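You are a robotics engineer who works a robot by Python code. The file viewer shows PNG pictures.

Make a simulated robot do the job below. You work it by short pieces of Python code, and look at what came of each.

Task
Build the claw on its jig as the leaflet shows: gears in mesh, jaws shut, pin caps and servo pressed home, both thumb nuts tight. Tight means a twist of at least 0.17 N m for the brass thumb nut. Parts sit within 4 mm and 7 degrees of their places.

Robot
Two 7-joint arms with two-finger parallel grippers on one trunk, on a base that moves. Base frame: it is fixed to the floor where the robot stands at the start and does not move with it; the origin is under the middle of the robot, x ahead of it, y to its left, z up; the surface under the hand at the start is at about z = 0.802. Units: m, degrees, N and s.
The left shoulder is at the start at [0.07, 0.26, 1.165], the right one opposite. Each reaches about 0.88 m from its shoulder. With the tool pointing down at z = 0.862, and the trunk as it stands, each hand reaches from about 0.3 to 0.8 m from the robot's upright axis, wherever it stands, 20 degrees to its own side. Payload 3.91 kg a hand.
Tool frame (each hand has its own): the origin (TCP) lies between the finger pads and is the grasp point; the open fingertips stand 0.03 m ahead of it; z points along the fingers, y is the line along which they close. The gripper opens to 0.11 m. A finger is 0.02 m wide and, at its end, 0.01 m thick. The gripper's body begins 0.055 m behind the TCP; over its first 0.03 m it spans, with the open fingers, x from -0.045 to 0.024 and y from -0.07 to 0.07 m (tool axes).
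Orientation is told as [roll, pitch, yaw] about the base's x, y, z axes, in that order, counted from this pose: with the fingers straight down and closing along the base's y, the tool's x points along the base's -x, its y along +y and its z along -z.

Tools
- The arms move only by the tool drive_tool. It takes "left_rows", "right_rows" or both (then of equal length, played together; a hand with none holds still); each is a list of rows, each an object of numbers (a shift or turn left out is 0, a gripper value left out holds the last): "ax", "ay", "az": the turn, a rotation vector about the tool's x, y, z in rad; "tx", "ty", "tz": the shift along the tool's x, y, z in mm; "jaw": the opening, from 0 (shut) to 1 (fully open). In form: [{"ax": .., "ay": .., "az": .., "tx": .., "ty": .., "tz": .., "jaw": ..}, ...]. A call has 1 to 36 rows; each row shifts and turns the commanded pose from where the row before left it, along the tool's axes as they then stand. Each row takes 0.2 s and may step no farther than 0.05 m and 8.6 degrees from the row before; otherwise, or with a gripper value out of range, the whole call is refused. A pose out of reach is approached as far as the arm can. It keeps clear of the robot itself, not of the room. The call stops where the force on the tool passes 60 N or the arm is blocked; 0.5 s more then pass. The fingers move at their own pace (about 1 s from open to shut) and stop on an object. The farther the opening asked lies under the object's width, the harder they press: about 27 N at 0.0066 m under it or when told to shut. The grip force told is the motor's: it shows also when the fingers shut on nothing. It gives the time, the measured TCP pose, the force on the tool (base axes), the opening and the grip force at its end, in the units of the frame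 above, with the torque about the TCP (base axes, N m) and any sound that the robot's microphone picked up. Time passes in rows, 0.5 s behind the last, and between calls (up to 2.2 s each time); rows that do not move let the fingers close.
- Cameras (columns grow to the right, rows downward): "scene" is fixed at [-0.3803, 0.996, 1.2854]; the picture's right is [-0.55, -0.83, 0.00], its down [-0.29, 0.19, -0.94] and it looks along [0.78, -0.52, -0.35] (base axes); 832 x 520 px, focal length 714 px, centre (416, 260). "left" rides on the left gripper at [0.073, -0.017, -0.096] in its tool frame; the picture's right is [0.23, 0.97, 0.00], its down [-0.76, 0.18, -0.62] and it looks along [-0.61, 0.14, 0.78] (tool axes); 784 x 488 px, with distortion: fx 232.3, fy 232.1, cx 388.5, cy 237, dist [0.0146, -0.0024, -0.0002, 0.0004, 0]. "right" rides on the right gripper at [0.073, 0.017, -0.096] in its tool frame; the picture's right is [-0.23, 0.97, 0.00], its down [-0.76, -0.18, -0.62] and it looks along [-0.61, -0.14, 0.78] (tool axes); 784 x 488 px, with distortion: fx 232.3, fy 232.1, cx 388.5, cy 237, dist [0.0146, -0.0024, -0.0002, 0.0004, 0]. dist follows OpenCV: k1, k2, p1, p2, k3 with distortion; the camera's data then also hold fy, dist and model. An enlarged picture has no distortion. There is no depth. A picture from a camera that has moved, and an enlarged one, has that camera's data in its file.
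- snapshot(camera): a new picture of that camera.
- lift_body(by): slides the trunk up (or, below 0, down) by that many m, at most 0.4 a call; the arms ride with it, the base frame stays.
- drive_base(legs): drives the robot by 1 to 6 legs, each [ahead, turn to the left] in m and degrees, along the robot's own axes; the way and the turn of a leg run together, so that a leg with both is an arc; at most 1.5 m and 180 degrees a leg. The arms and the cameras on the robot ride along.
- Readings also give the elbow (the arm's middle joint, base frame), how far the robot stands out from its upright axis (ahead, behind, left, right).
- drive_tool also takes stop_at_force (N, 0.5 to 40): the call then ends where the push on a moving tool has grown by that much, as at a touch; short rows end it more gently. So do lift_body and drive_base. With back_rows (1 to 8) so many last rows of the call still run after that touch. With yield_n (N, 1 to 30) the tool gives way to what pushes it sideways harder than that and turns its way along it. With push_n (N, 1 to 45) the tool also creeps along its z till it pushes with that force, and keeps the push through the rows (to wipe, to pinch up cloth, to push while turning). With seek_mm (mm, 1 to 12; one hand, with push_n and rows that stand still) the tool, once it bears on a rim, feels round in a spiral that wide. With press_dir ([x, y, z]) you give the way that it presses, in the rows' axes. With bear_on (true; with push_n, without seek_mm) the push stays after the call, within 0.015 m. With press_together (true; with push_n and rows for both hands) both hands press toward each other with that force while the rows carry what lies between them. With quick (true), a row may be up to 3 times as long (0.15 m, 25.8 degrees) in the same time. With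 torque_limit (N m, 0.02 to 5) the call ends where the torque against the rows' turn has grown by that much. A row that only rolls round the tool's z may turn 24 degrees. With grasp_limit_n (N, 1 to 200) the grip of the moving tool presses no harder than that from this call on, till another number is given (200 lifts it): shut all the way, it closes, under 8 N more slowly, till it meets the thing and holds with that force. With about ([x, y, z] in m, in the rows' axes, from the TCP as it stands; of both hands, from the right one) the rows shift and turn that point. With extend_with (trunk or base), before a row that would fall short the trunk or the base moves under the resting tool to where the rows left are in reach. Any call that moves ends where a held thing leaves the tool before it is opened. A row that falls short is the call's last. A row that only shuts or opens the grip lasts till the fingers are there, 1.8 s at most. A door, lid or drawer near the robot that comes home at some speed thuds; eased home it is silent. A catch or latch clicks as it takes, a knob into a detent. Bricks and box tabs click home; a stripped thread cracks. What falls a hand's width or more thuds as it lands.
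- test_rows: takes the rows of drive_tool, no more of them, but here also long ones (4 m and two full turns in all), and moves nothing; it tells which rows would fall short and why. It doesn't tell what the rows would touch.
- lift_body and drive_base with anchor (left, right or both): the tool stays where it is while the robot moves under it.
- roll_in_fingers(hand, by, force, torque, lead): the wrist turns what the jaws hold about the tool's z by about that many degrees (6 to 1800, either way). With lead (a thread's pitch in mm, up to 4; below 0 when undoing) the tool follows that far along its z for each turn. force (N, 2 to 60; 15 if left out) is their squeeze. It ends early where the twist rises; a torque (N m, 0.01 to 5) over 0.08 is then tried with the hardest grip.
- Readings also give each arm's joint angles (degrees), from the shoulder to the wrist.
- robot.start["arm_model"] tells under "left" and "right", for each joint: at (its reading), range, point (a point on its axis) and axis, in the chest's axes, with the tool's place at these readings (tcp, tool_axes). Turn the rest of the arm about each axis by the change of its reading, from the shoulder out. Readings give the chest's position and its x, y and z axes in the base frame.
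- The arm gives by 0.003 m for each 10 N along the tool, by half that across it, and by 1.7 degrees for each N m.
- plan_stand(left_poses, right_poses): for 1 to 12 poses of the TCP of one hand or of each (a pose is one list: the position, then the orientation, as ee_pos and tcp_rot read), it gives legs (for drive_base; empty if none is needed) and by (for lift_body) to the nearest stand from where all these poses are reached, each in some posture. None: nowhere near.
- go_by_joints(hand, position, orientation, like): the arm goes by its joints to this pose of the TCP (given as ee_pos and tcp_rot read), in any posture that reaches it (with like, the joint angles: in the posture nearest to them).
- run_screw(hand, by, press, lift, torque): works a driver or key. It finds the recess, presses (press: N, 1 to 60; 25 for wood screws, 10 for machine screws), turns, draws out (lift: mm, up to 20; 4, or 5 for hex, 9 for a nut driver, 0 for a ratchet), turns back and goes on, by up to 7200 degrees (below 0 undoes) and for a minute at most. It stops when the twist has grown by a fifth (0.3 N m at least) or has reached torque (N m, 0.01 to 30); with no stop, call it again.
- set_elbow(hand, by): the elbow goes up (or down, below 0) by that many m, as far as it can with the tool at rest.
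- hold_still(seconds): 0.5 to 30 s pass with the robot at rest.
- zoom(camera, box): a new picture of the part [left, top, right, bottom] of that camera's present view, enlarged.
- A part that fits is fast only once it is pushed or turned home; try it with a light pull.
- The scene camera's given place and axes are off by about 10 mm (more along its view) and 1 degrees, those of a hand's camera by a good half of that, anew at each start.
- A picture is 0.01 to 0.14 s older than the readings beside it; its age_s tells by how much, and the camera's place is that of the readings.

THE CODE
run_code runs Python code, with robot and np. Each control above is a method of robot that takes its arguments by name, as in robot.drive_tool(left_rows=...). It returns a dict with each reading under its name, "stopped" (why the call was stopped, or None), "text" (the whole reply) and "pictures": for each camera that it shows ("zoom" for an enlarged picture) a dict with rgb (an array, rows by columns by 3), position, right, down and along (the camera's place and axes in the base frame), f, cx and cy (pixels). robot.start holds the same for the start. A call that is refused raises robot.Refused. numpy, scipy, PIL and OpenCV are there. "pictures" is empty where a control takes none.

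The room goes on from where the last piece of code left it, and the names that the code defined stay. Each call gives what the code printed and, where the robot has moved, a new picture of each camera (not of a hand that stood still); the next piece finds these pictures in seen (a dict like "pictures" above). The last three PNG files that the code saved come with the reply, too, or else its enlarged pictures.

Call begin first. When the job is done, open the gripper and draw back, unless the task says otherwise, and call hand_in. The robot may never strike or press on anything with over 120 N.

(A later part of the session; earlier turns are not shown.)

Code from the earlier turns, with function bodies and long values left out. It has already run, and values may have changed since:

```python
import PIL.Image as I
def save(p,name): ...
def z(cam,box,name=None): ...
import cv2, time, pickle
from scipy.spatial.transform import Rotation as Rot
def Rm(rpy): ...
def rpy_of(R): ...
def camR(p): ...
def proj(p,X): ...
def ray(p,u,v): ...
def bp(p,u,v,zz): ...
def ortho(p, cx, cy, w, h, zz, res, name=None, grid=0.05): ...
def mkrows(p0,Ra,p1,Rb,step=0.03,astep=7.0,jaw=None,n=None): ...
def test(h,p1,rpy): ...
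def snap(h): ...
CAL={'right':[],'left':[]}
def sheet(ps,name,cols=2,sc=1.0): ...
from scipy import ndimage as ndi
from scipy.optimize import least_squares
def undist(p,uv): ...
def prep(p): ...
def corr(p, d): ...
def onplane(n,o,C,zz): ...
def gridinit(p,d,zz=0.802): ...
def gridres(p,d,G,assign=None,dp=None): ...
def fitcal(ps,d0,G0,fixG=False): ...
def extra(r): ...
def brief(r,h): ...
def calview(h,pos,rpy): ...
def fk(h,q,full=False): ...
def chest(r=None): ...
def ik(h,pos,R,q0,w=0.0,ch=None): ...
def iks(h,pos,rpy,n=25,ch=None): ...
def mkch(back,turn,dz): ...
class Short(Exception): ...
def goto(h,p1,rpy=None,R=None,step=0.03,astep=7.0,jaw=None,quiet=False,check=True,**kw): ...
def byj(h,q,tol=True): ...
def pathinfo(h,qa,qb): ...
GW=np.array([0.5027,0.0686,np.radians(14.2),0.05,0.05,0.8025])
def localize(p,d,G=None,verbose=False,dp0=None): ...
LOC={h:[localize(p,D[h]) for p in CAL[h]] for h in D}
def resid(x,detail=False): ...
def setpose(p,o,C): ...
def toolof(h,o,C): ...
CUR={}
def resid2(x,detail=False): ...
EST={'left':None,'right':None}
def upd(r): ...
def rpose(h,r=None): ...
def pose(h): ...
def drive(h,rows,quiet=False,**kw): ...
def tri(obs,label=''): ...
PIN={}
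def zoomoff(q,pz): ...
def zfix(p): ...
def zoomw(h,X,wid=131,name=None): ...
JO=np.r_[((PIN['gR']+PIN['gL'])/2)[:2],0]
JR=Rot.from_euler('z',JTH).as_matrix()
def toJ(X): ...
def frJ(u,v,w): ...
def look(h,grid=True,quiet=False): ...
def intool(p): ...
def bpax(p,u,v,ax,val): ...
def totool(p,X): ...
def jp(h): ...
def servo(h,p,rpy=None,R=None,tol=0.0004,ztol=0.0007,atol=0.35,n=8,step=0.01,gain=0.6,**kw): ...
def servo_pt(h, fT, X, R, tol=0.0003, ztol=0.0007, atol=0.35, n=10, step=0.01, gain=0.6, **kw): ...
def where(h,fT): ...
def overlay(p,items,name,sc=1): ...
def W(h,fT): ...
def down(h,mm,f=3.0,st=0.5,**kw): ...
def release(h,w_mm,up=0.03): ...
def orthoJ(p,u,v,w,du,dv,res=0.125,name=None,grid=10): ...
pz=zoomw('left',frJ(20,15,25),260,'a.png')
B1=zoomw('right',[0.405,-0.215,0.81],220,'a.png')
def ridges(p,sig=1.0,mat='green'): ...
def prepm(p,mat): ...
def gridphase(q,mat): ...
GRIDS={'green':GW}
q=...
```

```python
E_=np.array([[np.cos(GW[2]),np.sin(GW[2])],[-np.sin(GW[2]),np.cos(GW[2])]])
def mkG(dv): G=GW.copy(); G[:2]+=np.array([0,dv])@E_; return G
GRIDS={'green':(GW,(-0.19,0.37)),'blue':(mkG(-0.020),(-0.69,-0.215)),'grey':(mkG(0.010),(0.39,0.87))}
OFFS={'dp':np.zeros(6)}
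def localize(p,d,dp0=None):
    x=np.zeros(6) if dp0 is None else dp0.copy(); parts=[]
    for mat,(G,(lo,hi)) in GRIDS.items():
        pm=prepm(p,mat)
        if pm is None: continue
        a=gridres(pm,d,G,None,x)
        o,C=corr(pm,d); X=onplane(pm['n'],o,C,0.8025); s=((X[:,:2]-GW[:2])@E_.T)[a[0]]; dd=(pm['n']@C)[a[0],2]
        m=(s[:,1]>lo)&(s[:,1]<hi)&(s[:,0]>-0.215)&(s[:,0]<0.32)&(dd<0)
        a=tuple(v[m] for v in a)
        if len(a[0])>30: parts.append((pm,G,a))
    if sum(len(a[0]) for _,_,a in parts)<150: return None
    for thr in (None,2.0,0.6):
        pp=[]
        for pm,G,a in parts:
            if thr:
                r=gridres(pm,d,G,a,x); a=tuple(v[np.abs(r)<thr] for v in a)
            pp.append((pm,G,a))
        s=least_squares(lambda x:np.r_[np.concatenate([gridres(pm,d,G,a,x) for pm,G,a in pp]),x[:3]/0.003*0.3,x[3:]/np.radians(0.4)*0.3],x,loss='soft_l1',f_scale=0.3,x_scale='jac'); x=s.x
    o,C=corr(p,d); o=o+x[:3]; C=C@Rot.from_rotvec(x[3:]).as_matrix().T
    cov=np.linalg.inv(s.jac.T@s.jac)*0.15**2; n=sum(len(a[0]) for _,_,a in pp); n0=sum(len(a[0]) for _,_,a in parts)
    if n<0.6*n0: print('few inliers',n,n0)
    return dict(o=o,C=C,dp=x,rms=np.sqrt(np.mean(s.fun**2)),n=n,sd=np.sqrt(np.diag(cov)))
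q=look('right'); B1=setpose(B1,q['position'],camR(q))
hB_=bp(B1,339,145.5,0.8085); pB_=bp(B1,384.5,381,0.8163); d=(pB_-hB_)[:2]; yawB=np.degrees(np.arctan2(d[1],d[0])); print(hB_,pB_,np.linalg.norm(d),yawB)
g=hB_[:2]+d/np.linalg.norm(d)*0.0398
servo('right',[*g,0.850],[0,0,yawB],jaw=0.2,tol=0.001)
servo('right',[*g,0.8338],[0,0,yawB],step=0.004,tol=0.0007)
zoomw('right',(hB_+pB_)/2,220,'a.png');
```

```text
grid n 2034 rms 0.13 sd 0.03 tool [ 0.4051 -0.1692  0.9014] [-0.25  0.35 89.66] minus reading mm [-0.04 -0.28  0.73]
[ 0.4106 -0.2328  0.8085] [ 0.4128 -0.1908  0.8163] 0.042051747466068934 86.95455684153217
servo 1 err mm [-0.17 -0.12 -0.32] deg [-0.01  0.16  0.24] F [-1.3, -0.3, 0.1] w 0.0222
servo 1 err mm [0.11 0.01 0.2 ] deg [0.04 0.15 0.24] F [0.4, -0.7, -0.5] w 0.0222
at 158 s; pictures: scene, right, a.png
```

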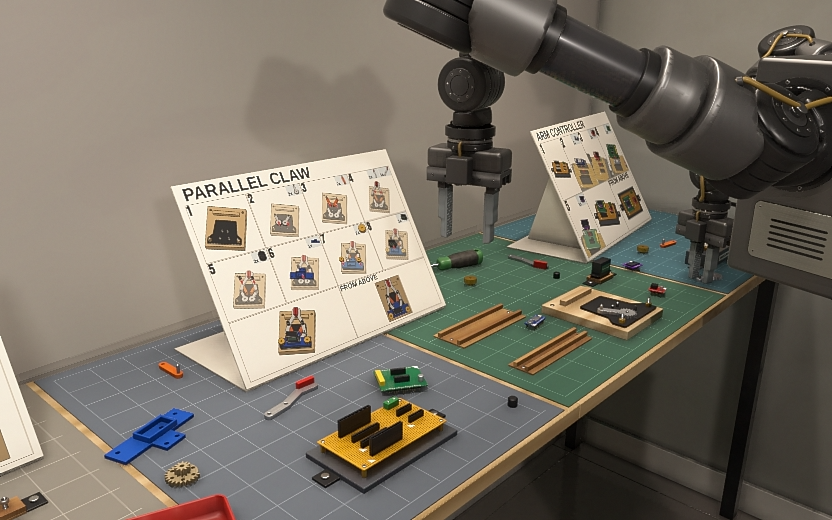

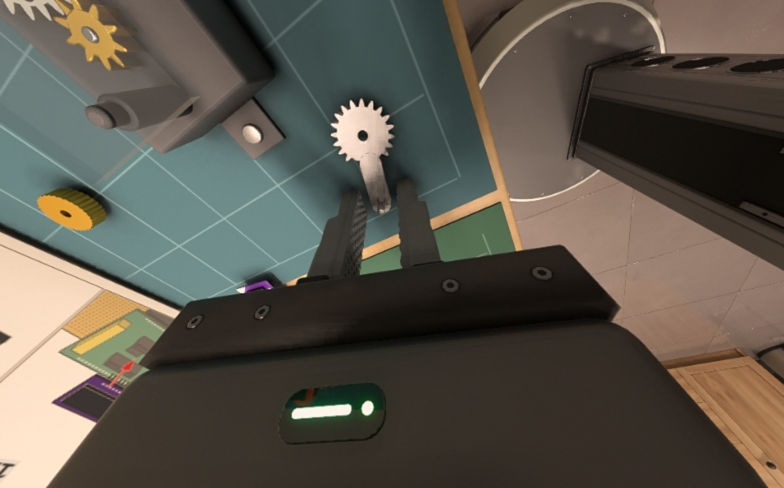

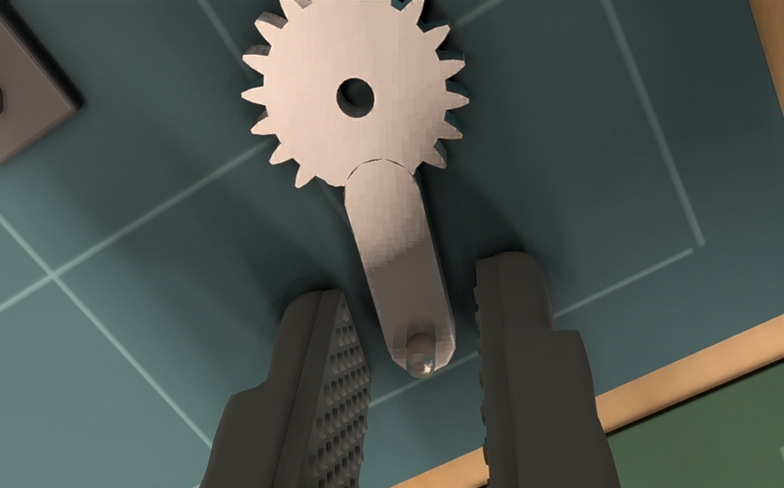

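```python
def grab(h,X,wid=200,up=0.03,**kw):
    r=drive(h,[dict(jaw=0.0)]+[{}]*2,**kw); look(h); a=zoomw(h,X,wid,'a.png'); fT=totool(a,X)
    goto(h,EST[h][0]+[0,0,up],step=0.005); look(h); b=zoomw(h,W(h,fT),wid,'b.png'); return a,b
G1,G2=grab('right',hB_*0.65+pB_*0.35)
```

```text
right t=158.8 pos [ 0.4114 -0.1908  0.833 ] rot [-0.2 -0.5 87.1] F [-0.7  0.4 -0.4] T [-0.06  0.03 -0.02] w 0.0109 g 27.3 J [102, 25, -124, 125, -59, -7, 98] ["right joints allow a turn about the tool's z of: [70.0, -270.0]"]
grid n 1561 rms 0.12 sd 0.02 tool [ 0.4129 -0.1931  0.8339] [-0.11 -0.44 87.19] minus reading mm [ 1.5  -2.28  0.95]
right t=160.6 pos [ 0.4119 -0.1938  0.8631] rot [-0.2 -0.5 87.1] F [-0.3  0.  -0.8] T [-0.01 -0.02  0.  ] w 0.0109 g 26.5 J [106, 26, -122, 127, -61, -4, 99] ["right joints allow a turn about the tool's z of: [70.0, -270.0]"]
grid n 1937 rms 0.13 sd 0.02 tool [ 0.4125 -0.1937  0.8646] [-0.09 -0.38 87.15] minus reading mm [0.61 0.06 1.51]
at 161 s; pictures: scene, right, a.png, b.png
```

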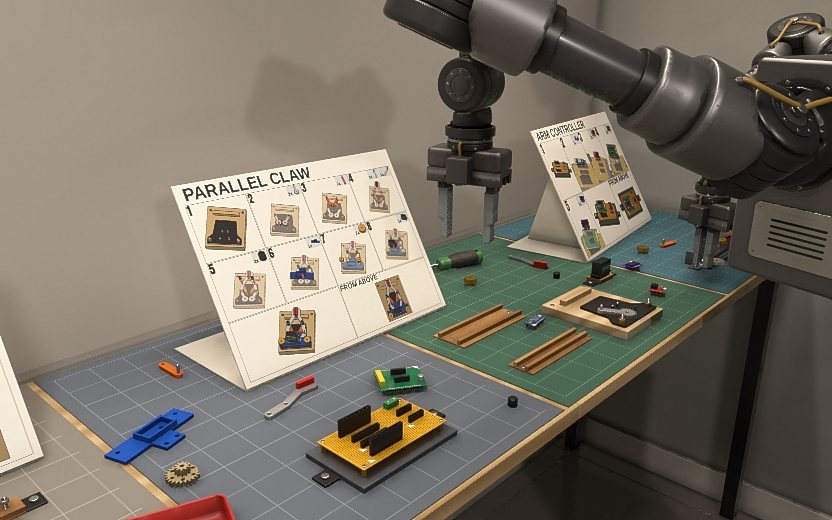

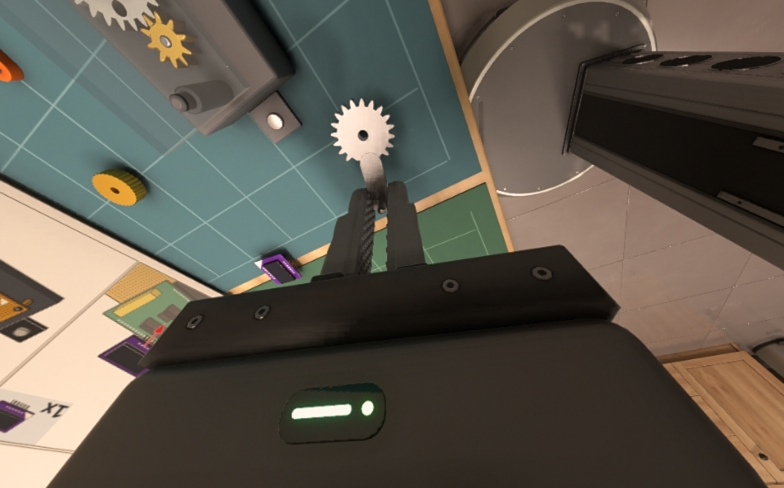

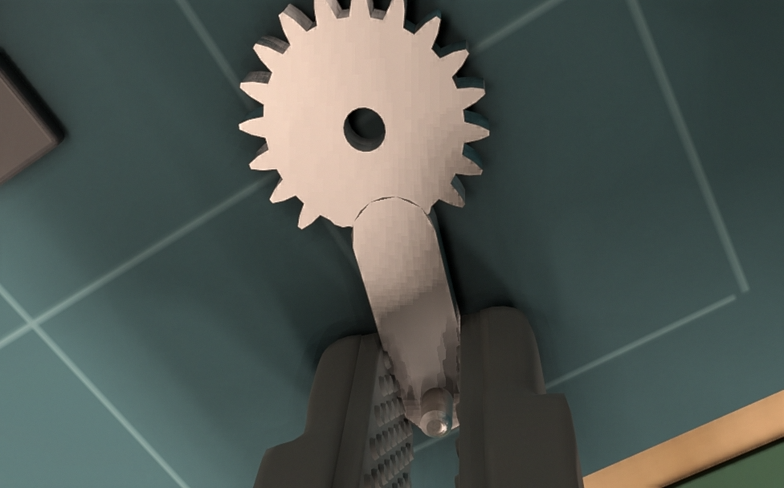

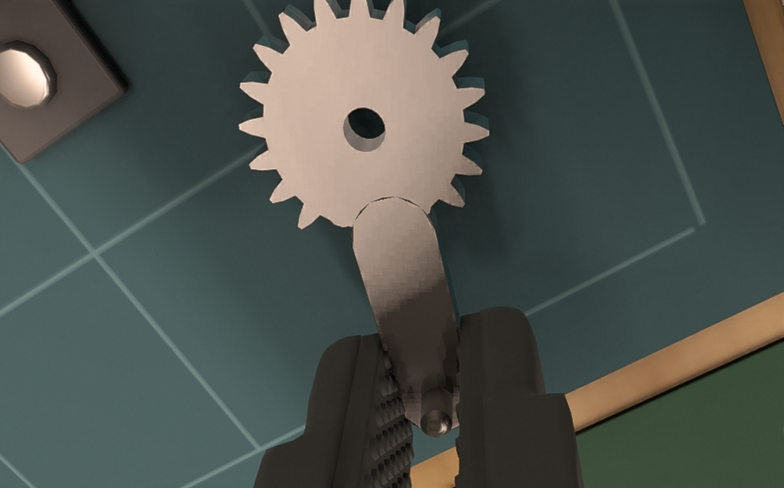

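```python
def Rz(d): return Rot.from_euler('z',d,degrees=True).as_matrix()
hw=bp(G1,364.5,129.5,0.8085); pw=bp(G1,434.5,425,0.8163); d=pw-hw; a0=np.degrees(np.arctan2(d[1],d[0])); print(np.linalg.norm(d[:2]),a0)
hTt=totool(G1,hw); hB=totool(G1,hw-[0,0,0.006]); pT=totool(G1,pw); print(hTt*1e3)
RR_=Rz(14.27-24.4-a0)@G1['tool'][1]; print(rpy_of(RR_))
goto('right',[0.41,-0.18,0.92],[0,0,-240])
goto('right',[0.41,-0.08,0.93],[0,0,-140]); goto('right',[0.40,0.03,0.92],[0,0,-50])
goto('right',frJ(36,-32,85),R=RR_); look('right')
servo_pt('right',hB,frJ(0,-15.23,38),RR_,tol=0.0008)
servo_pt('right',hB,frJ(0,-15.23,29.5),RR_,step=0.003)
pz=zoomw('right',frJ(4,-5,30),170); overlay(pz,[(W('right',hTt),2.7,(255,0,0)),(PIN['gR'],1.5,(0,255,0)),(PIN['gL'],1.5,(0,255,0))],'a.png')
a=orthoJ(pz,0,0,25.2,30,40,0.06,None,5); b=orthoJ(pz,0,0,where('right',hTt)[2],30,40,0.06,None,5); sheet([a,b],'b.png')
```

```text
0.04170535441661237 86.73640850118538
[40.0945  0.2651 25.1426]
[-0.1079 -0.4359 -9.672 ]
right t=162.2 pos [ 0.4099 -0.1791  0.9185] rot [  0.3   0.  119.8] F [ 0.4  0.4 -0.5] T [0.02 0.01 0.  ] w 0.0109 g 27.7 J [113, 24, -119, 129, -62, 5, 71] ["right joints allow a turn about the tool's z of: [100.0, -240.0]"]
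right t=165.6 pos [ 0.4094 -0.0807  0.931 ] rot [   0.1    0.3 -140. ] F [-0.2  0.8  0.3] T [-0.02  0.03  0.  ] w 0.0109 g 26.9 J [115, 8, -116, 122, -58, 10, -19] ["right joints allow a turn about the tool's z of: [190.0, -150.0]"]
right t=168.7 pos [0.3987 0.0298 0.9191] rot [  0.1  -0.1 -50. ] F [-0.3  0.8 -1.1] T [ 0.   -0.02 -0.02] w 0.0109 g 27.0 J [116, -10, -118, 110, -51, 14, -102] ["right joints allow a turn about the tool's z of: [280.0, -70.0]"]
right t=170.5 pos [0.3867 0.0683 0.887 ] rot [-0.3 -0.2 -9.8] F [-0.3  0.2  0.2] T [-0.02  0.   -0.02] w 0.0109 g 26.7 J [113, -17, -120, 104, -50, 14, -141] ["right joints allow a turn about the tool's z of: [320.0, -30.0]"]
grid n 3029 rms 0.14 sd 0.01 tool [0.3881 0.0682 0.8879] [-0.3  -0.13 -9.77] minus reading mm [ 1.4  -0.15  0.93]
servo_pt 1 err mm(J) [-0.63 -0.02 -0.26] deg [ 0.22  0.01 -0.13] F [0.0, -0.3, 0.4]
servo_pt 5 err mm(J) [-0.09 -0.14  0.26] deg [-0.1   0.27  0.17] F [-0.4, 0.6, 0.9]
at 174 s; pictures: scene, right, a.png, b.png
```

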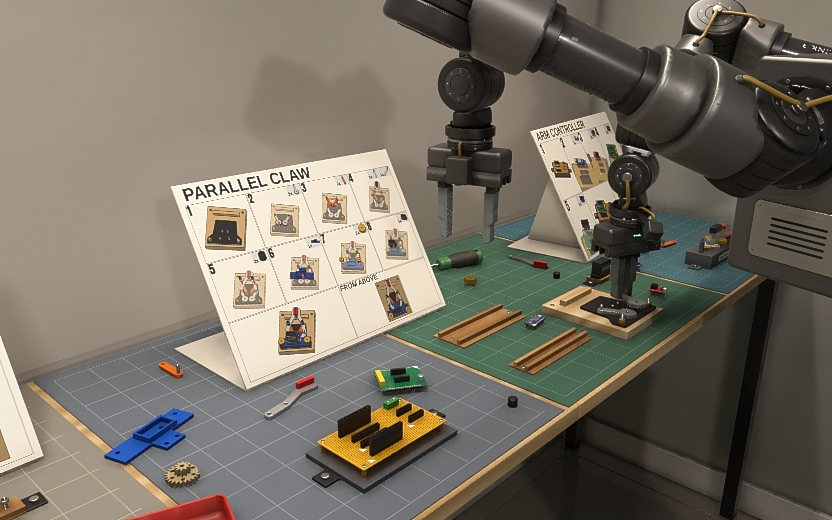

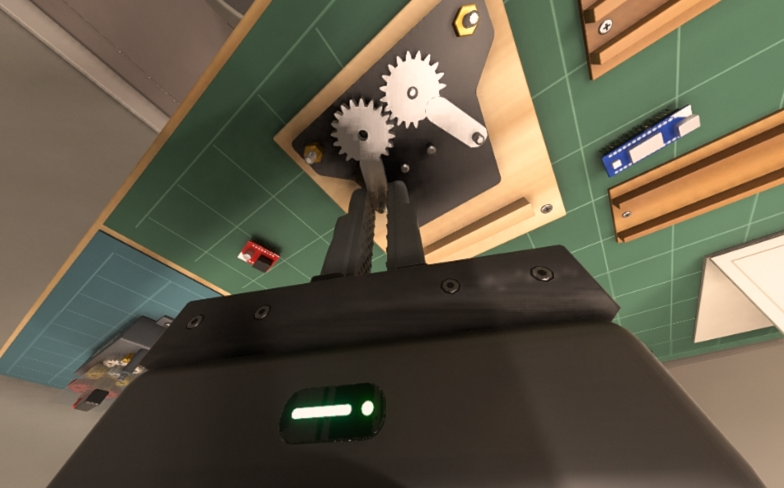

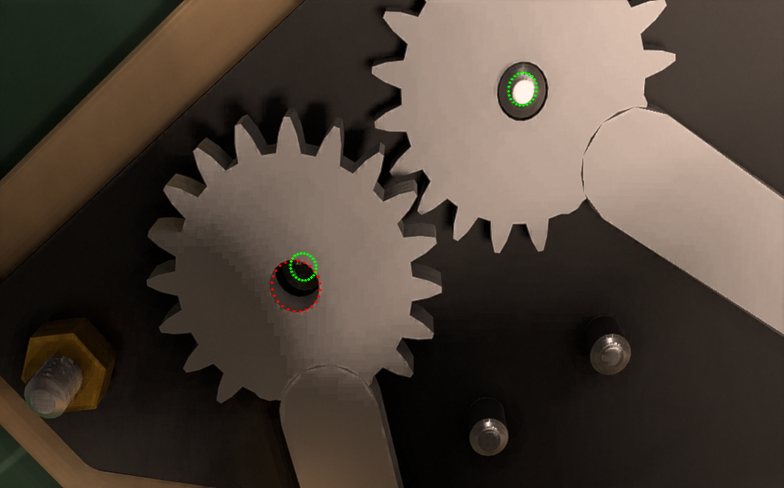

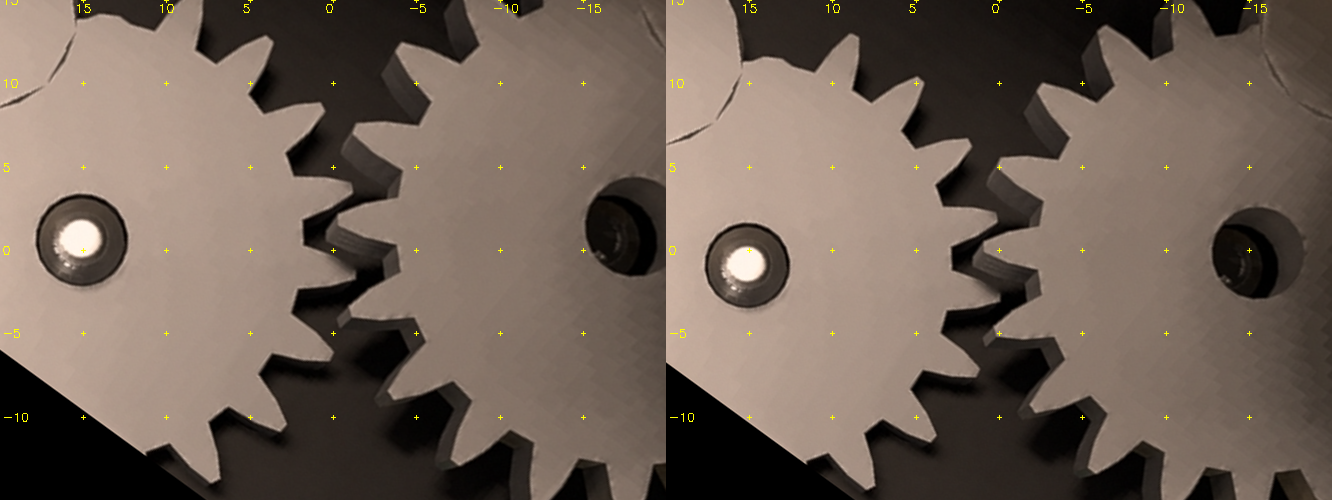

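```python
RR_=Rz(-1.7)@RR_
servo_pt('right',hB,frJ(0.1,-15.1,29.2),RR_,step=0.003)
down('right',3.0); print(where('right',hB),rpy_of(EST['right'][1]))
def meshpic(name):
    pz=zoomw('right',frJ(4,-5,27),170); overlay(pz,[(W('right',hTt),2.7,(255,0,0)),(PIN['gR'],1.5,(0,255,0)),(PIN['gL'],1.5,(0,255,0))],'a.png')
    a=orthoJ(pz,0,0,25.6,30,40,0.06,None,5); b=orthoJ(pz,0,0,where('right',hTt)[2],30,40,0.06,None,5); sheet([a,b],name)
meshpic('b.png')
```

```text
servo_pt 3 err mm(J) [-0.2  -0.06 -0.59] deg [0.08 0.08 0.02] F [-0.3, 1.3, -0.2]
right t=177.4 pos [0.386  0.0695 0.8602] rot [ -0.1  -0.5 -11.5] F [ 0.  -1.1  0.1] T [0.06 0.   0.  ] w 0.0109 g 26.6 J [108, -17, -120, 103, -52, 10, -140] ["right joints allow a turn about the tool's z of: [320.0, -30.0]"]
[  0.19 -14.84  27.14] [ -0.0492  -0.3272 -11.3229]
at 177 s; pictures: scene, a.png, b.png
```

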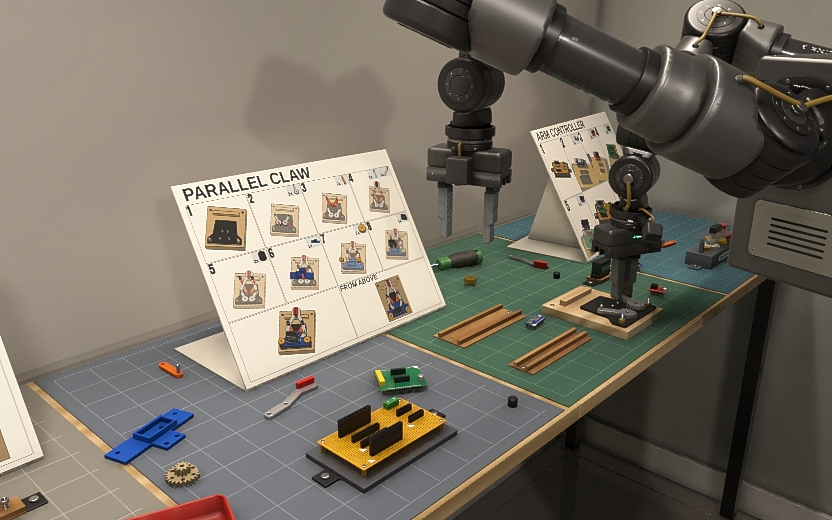

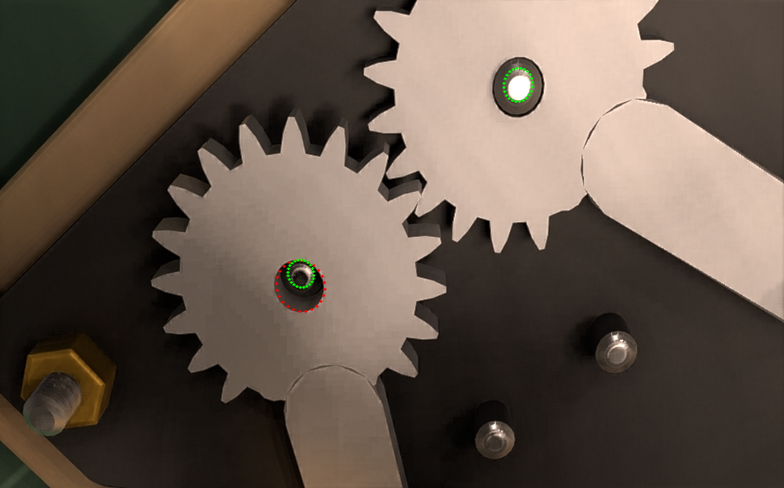

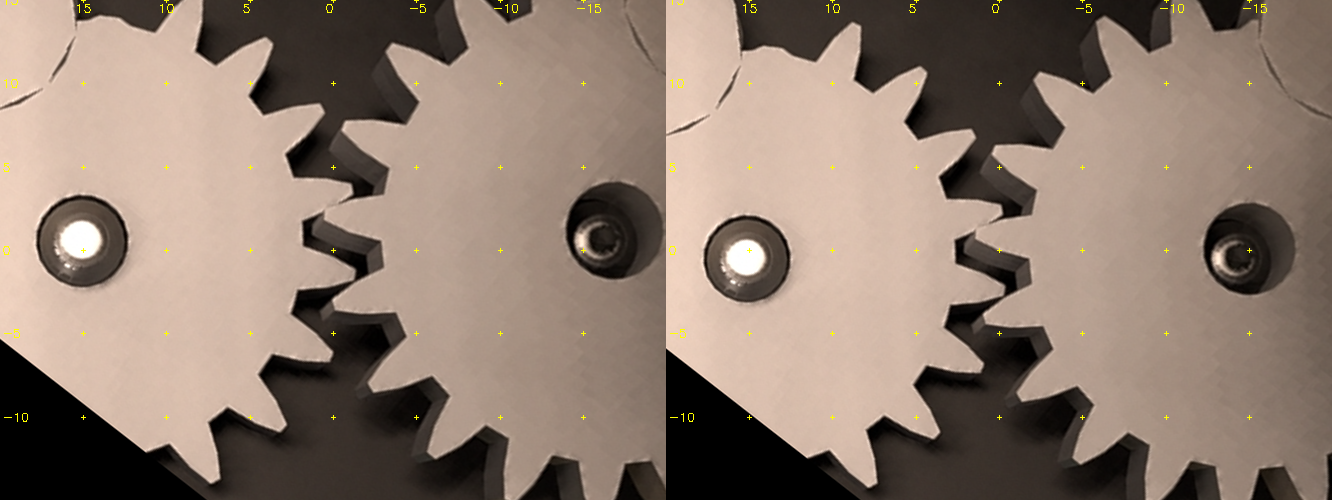

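```python
down('right',9.5); print(where('right',hB),rpy_of(EST['right'][1]))
meshpic('b.png'); z('scene',[560,265,700,352],'c.png');
```

```text
right t=180.9 pos [0.3856 0.0671 0.8545] rot [ -0.1  -0.3 -11.3] F [-0.7 -0.6  0.4] T [ 0.01  0.01 -0.02] w 0.0109 g 26.9 J [107, -17, -121, 102, -52, 9, -141] ["right joints allow a turn about the tool's z of: [320.0, -30.0]", "stopped in row 15 (right hand): the force on the tool changed by as much as was asked; the commanded pose now lies on the row's line, as far along as the tool got"]
[ -0.02 -15.15  19.85] [ -0.0621  -0.3173 -11.3091]
at 181 s; pictures: scene, right, a.png, b.png, c.png
```

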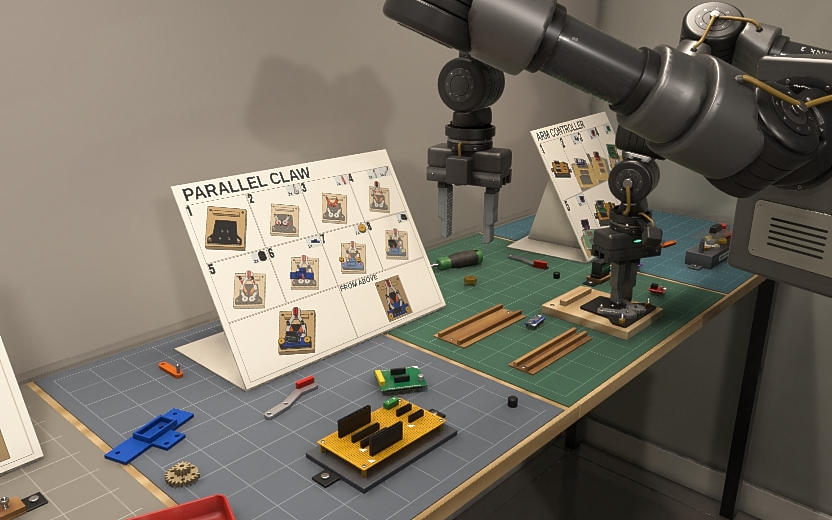

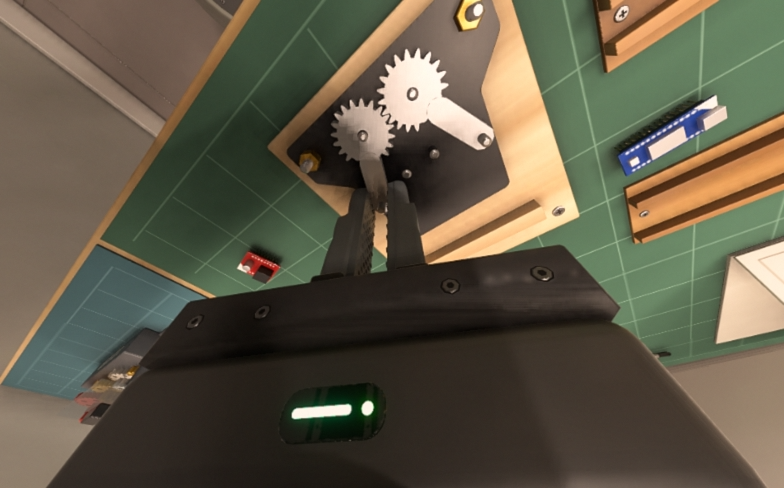

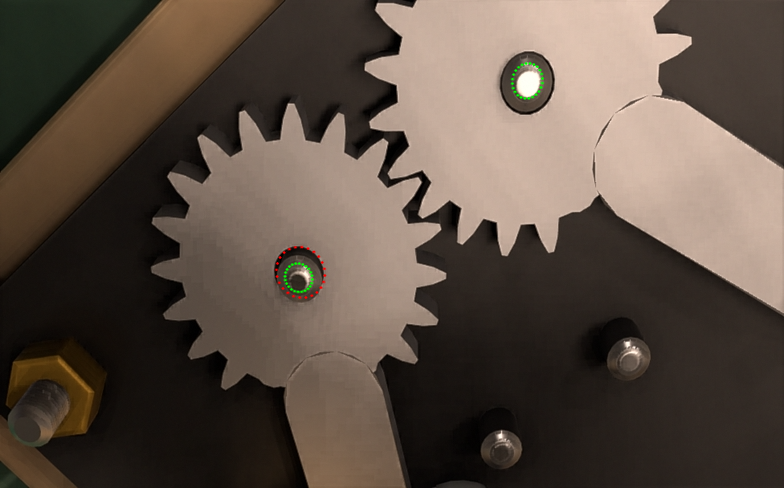

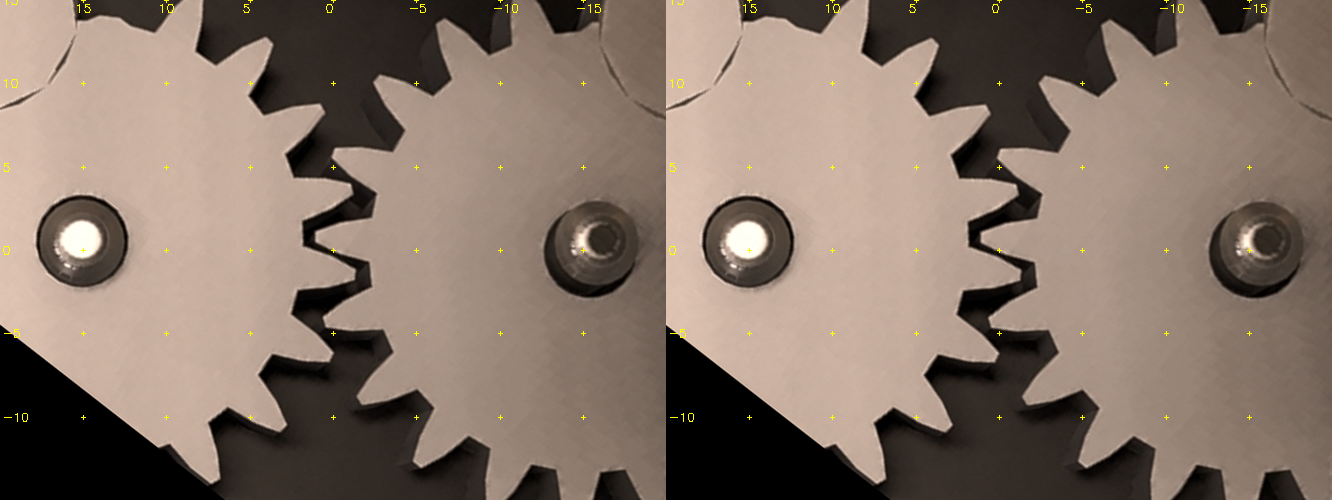

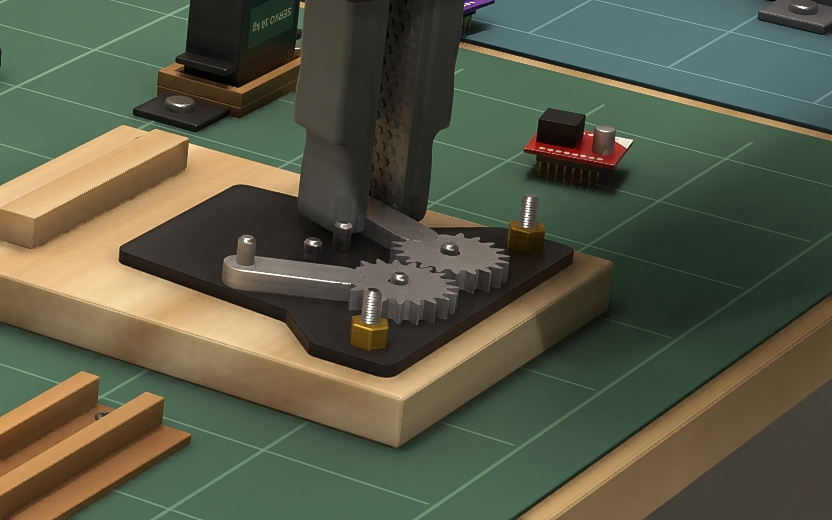

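```python
def turnabout(h,fT,deg,n=4,**kw):
    tp,tR=pose(h); X=tp+tR@fT; Rn=Rz(deg)@tR
    rows=mkrows(tp,tR,X-Rn@fT,Rn,n=n); r=drive(h,rows,**kw); look(h,quiet=True); return r
turnabout('right',hB,2.0); print(where('right',hB),where('right',pT))
release('right',17,0.03)
goto('right',frJ(60,-25,95),[0,0,-5],jaw=0.5); look('right')
pz=zoomw('right',frJ(20,-5,25),260,'a.png'); orthoJ(pz,20,0,26,80,110,0.125,'b.png'); GR=pz
```

```text
right t=182.0 pos [0.3862 0.069  0.8536] rot [-0.2 -0.2 -9.4] F [ 0.  -0.5  1.5] T [ 0.   -0.03 -0.01] w 0.0109 g 27.1 J [105, -16, -118, 102, -55, 8, -144] ["right joints allow a turn about the tool's z of: [320.0, -30.0]"]
[  0.07 -15.47  19.93] [ 38.13 -32.65  33.58]
right t=184.5 pos [0.386  0.0683 0.8827] rot [-0.2 -0.1 -9.3] F [ 0.3  0.2 -0.1] T [ 0.04  0.   -0.01] w 0.0169 g 0.0 J [109, -15, -116, 103, -56, 11, -143] ["right joints allow a turn about the tool's z of: [320.0, -30.0]"]
right t=185.4 pos [0.4068 0.0804 0.8961] rot [-0.2 -0.2 -5.1] F [0.5 0.3 0.5] T [ 0.01 -0.02  0.  ] w 0.0548 g 0.0 J [110, -16, -116, 98, -56, 15, -151] ["right joints allow a turn about the tool's z of: [330.0, -20.0]"]
grid n 3357 rms 0.13 sd 0.01 tool [0.4077 0.0808 0.8967] [-0.15 -0.19 -4.97] minus reading mm [0.86 0.44 0.64]
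at 185 s; pictures: scene, right, a.png, b.png
```

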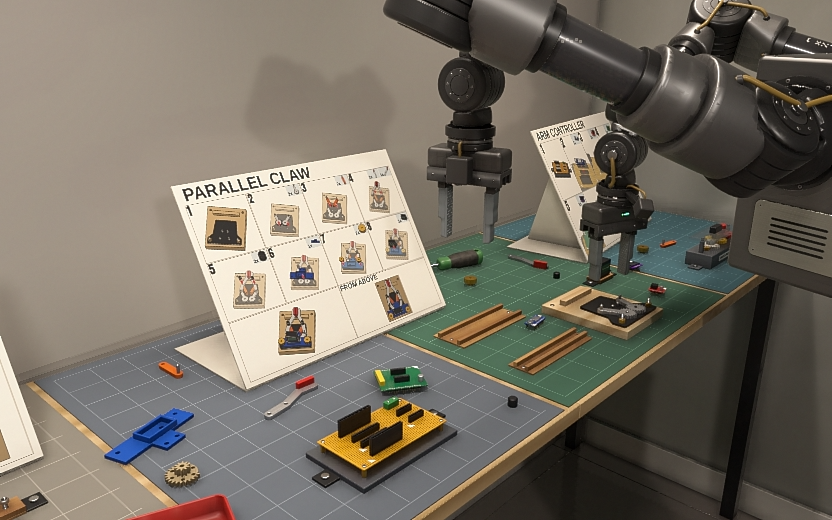

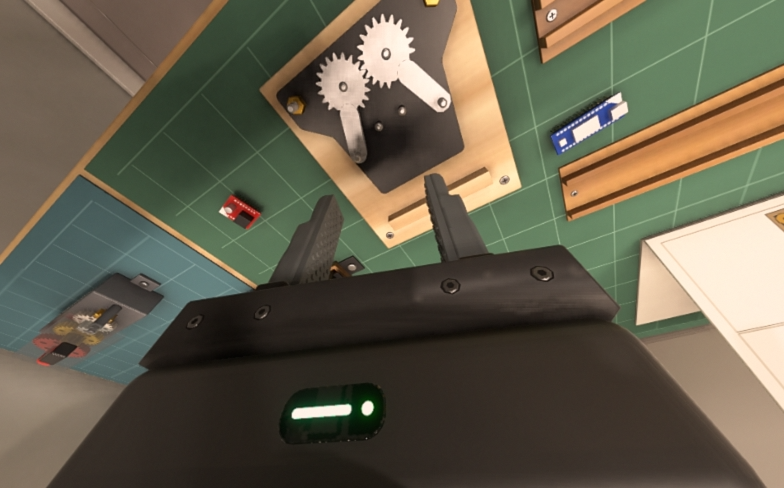

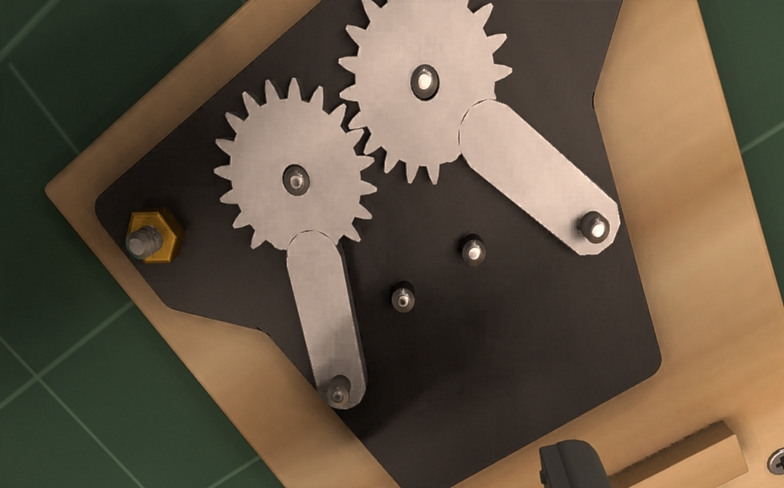

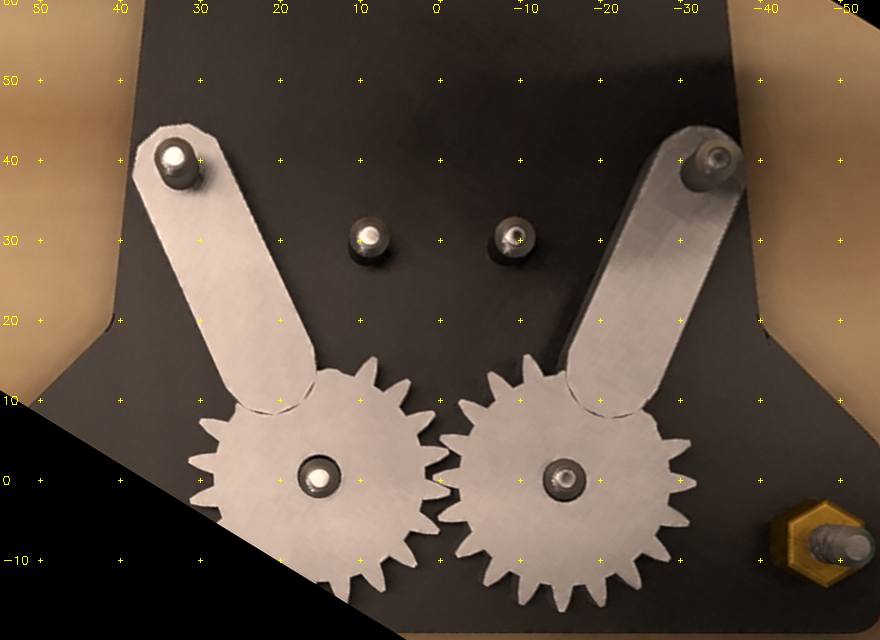

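```python
goto('right',[0.43,0.0,0.95],[0,0,-60]); goto('right',[0.48,-0.15,0.97],[0,0,-160]); goto('right',[0.54,-0.27,0.96],[0,0,-250]); look('right'); V1=CUR['right']; V1z=zoomw('right',[0.54,-0.34,0.83],400,'a.png')
goto('right',[0.575,-0.30,0.945],[0,0,-265]); look('right'); V2=CUR['right']; V2z=zoomw('right',[0.54,-0.34,0.83],400,'b.png'); L1=zoomw('right',[0.59,-0.335,0.81],160,'c.png')
```

```text
right t=187.7 pos [ 0.4289 -0.0004  0.9514] rot [  0.2  -0.2 -60.2] F [-0.7  0.   0.4] T [ 0.   -0.01  0.06] w 0.0548 g 0.2 J [112, -1, -109, 108, -65, 15, -101] ["right joints allow a turn about the tool's z of: [270.0, -70.0]"]
right t=191.0 pos [ 0.4795 -0.1501  0.9666] rot [  -0.5    0.  -159.8] F [ 1.1 -0.4 -0.3] T [ 0.02  0.03 -0.03] w 0.0548 g 0.0 J [112, 21, -110, 112, -71, 15, -21] ["right joints allow a turn about the tool's z of: [190.0, -150.0]"]
right t=194.1 pos [ 0.5415 -0.2687  0.9617] rot [  0.    0.1 110. ] F [-1.1  0.8  0. ] T [-0.03  0.01  0.02] w 0.0548 g 0.0 J [114, 32, -119, 100, -71, 17, 45] ["right joints allow a turn about the tool's z of: [130.0, -220.0]"]
grid n 1462 rms 0.14 sd 0.06 tool [ 0.5419 -0.2703  0.9623] [  0.01  -0.06 109.98] minus reading mm [ 0.43 -1.64  0.62]
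right t=195.1 pos [ 0.5741 -0.3008  0.944 ] rot [-0.2  0.5 94.8] F [ 0.1 -0.4  1.7] T [-0.03  0.04  0.01] w 0.0548 g 0.1 J [110, 32, -120, 90, -72, 17, 51] ["right joints allow a turn about the tool's z of: [120.0, -230.0]"]
grid n 1762 rms 0.13 sd 0.04 tool [ 0.5738 -0.3003  0.9441] [-0.21  0.3  94.8 ] minus reading mm [-0.33  0.46  0.13]
at 195 s; pictures: scene, right, a.png, b.png, c.png
```

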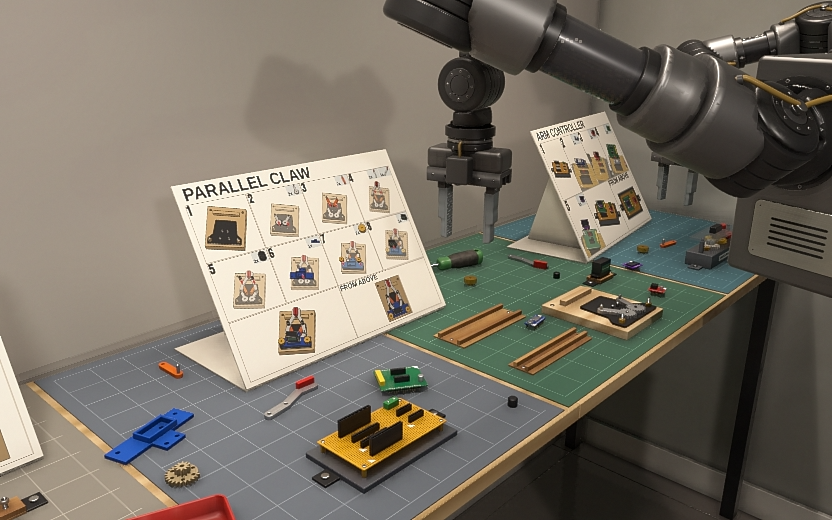

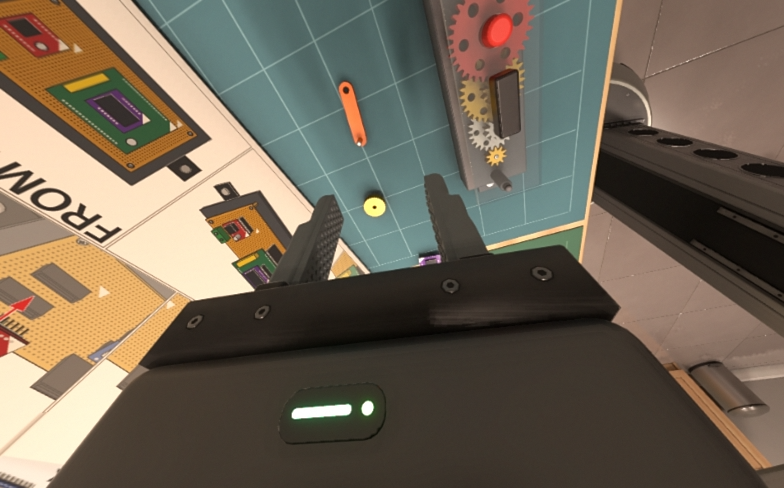

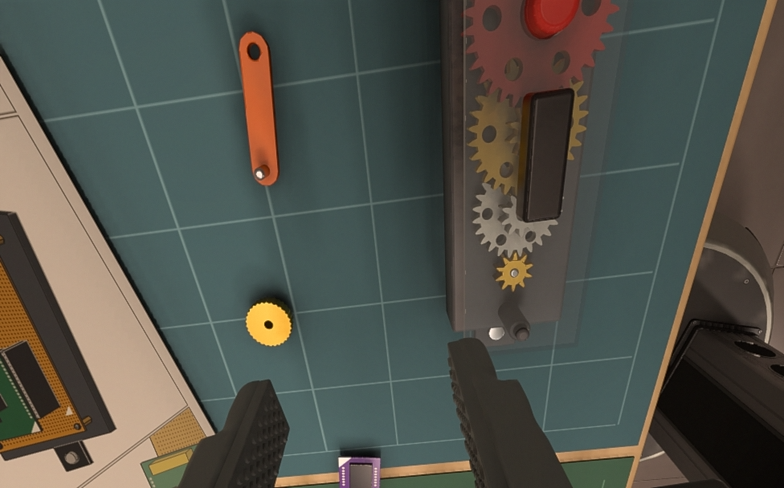

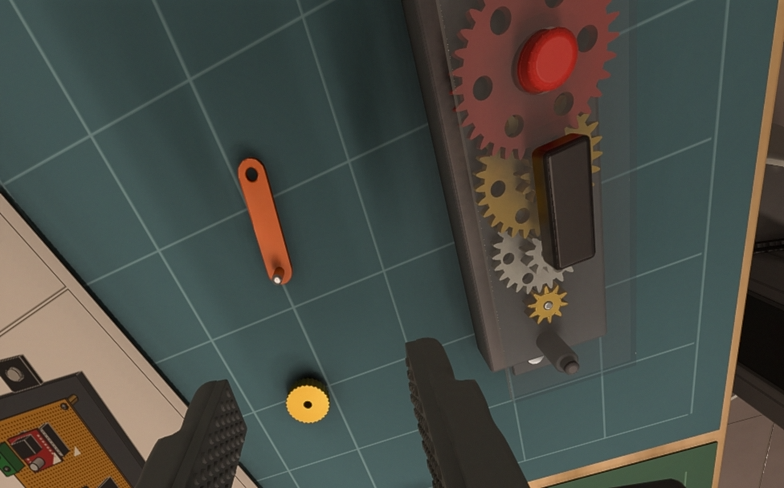

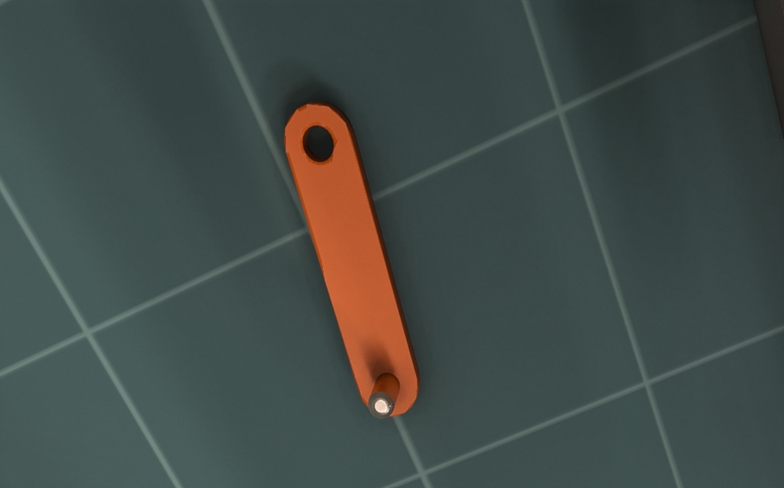

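```python
print(toJ(tri([(V1z,528,95),(V2z,553,151)],'handle')))
tri([(V1z,521,333),(V2z,572,367)],'post')
a=tri([(V1z,254,51),(L1,318,143.5)],'hole'); b=tri([(V1z,260,174),(L1,381,406)],'pin'); n=tri([(V1z,268.5,324.5),(V2z,308,404.5)],'nut')
print(toJ(a),toJ(b),toJ(n))
hw=bp(L1,318,143.5,0.8085); 
for zz in (14,16,17,18,19,20): print(zz,np.linalg.norm((bp(L1,381,406,0.8025+zz/1e3)-hw)[:2]))
ortho(L1,0.592,-0.335,0.07,0.04,0.8085,0.0001,'b.png',0.01);
```

```text
handle [ 0.5004 -0.3513  0.8854] err px [7.  7.8]
[  43.0759 -466.6727   82.8557]
post [ 0.4722 -0.2709  0.8665] err px [0.8 0.9]
hole [ 0.6    -0.352   0.8078] err px [0.4 0.9]
pin [ 0.5959 -0.3103  0.822 ] err px [0.6 1.4]
nut [ 0.5935 -0.2392  0.8177] err px [0.1 0.1]
[ 139.4359 -491.8828    5.3261] [ 145.719  -450.4087   19.4682] [ 160.9528 -380.899    15.2361]
14 0.0434204119260437
16 0.042904427884188294
17 0.04264763973406684
18 0.042391673626253096
19 0.04213654454168651
20 0.041882267776746085
at 195 s; pictures: b.png
```

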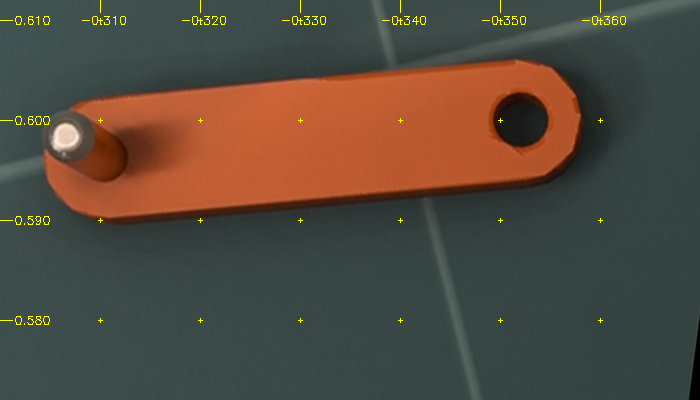

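```python
hw=bp(L1,318,143.5,0.8085); pw=bp(L1,381,406,0.822); d=(pw-hw)[:2]; yw=np.degrees(np.arctan2(d[1],d[0])); print(yw)
g=hw[:2]+d/np.linalg.norm(d)*0.038
goto('right',[*g,0.90],[0,0,yw],jaw=0.2,stop_at_force=8)
goto('right',[*g,0.855],[0,0,yw],stop_at_force=8)
servo('right',[*g,0.850],[0,0,yw],tol=0.001)
servo('right',[*g,0.8338],[0,0,yw],step=0.004,tol=0.0007)
G1,G2=grab('right',hw*0.6+pw*0.4,170)
```

```text
95.33100139713014
right t=197.5 pos [ 0.5976 -0.3133  0.9001] rot [ 0.4  0.1 95.3] F [0.5 1.1 0.4] T [-0.05 -0.01  0.01] w 0.0217 g 0.1 J [105, 30, -123, 81, -68, 17, 45] ["right joints allow a turn about the tool's z of: [130.0, -220.0]"]
right t=199.7 pos [ 0.596  -0.3134  0.8534] rot [-0.3 -0.1 95.3] F [ 0.2 -0.3  0.6] T [-0.01 -0.02  0.  ] w 0.0217 g 0.1 J [100, 30, -123, 80, -64, 13, 45] ["right joints allow a turn about the tool's z of: [130.0, -220.0]"]
servo 3 err mm [-0.13 -0.2   0.28] deg [0.  0.3 0. ] F [-0.1, 0.3, -0.6] w 0.0217
servo 3 err mm [0.2  0.2  0.58] deg [0.32 0.08 0.03] F [0.2, -0.2, -0.5] w 0.0217
right t=205.2 pos [ 0.5948 -0.3135  0.8337] rot [ 0.3 -0.2 95.4] F [ 0.2 -0.3 -0.5] T [-0.01  0.   -0.01] w 0.0109 g 27.1 J [98, 30, -123, 78, -63, 12, 44] ["right joints allow a turn about the tool's z of: [130.0, -220.0]"]
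grid n 1605 rms 0.17 sd 0.03 tool [ 0.5966 -0.3138  0.834 ] [ 0.13 -0.3  95.37] minus reading mm [ 1.78 -0.26  0.29]
right t=207.0 pos [ 0.5953 -0.3135  0.8637] rot [ 0.3 -0.3 95.4] F [ 0.2 -0.1 -1. ] T [ 0.   -0.01 -0.01] w 0.0109 g 27.1 J [102, 30, -124, 81, -64, 15, 45] ["right joints allow a turn about the tool's z of: [130.0, -220.0]"]
grid n 1781 rms 0.14 sd 0.02 tool [ 0.5962 -0.3139  0.8646] [ 0.17 -0.32 95.36] minus reading mm [ 0.85 -0.39  0.85]
at 207 s; pictures: scene, right, a.png, b.png
```

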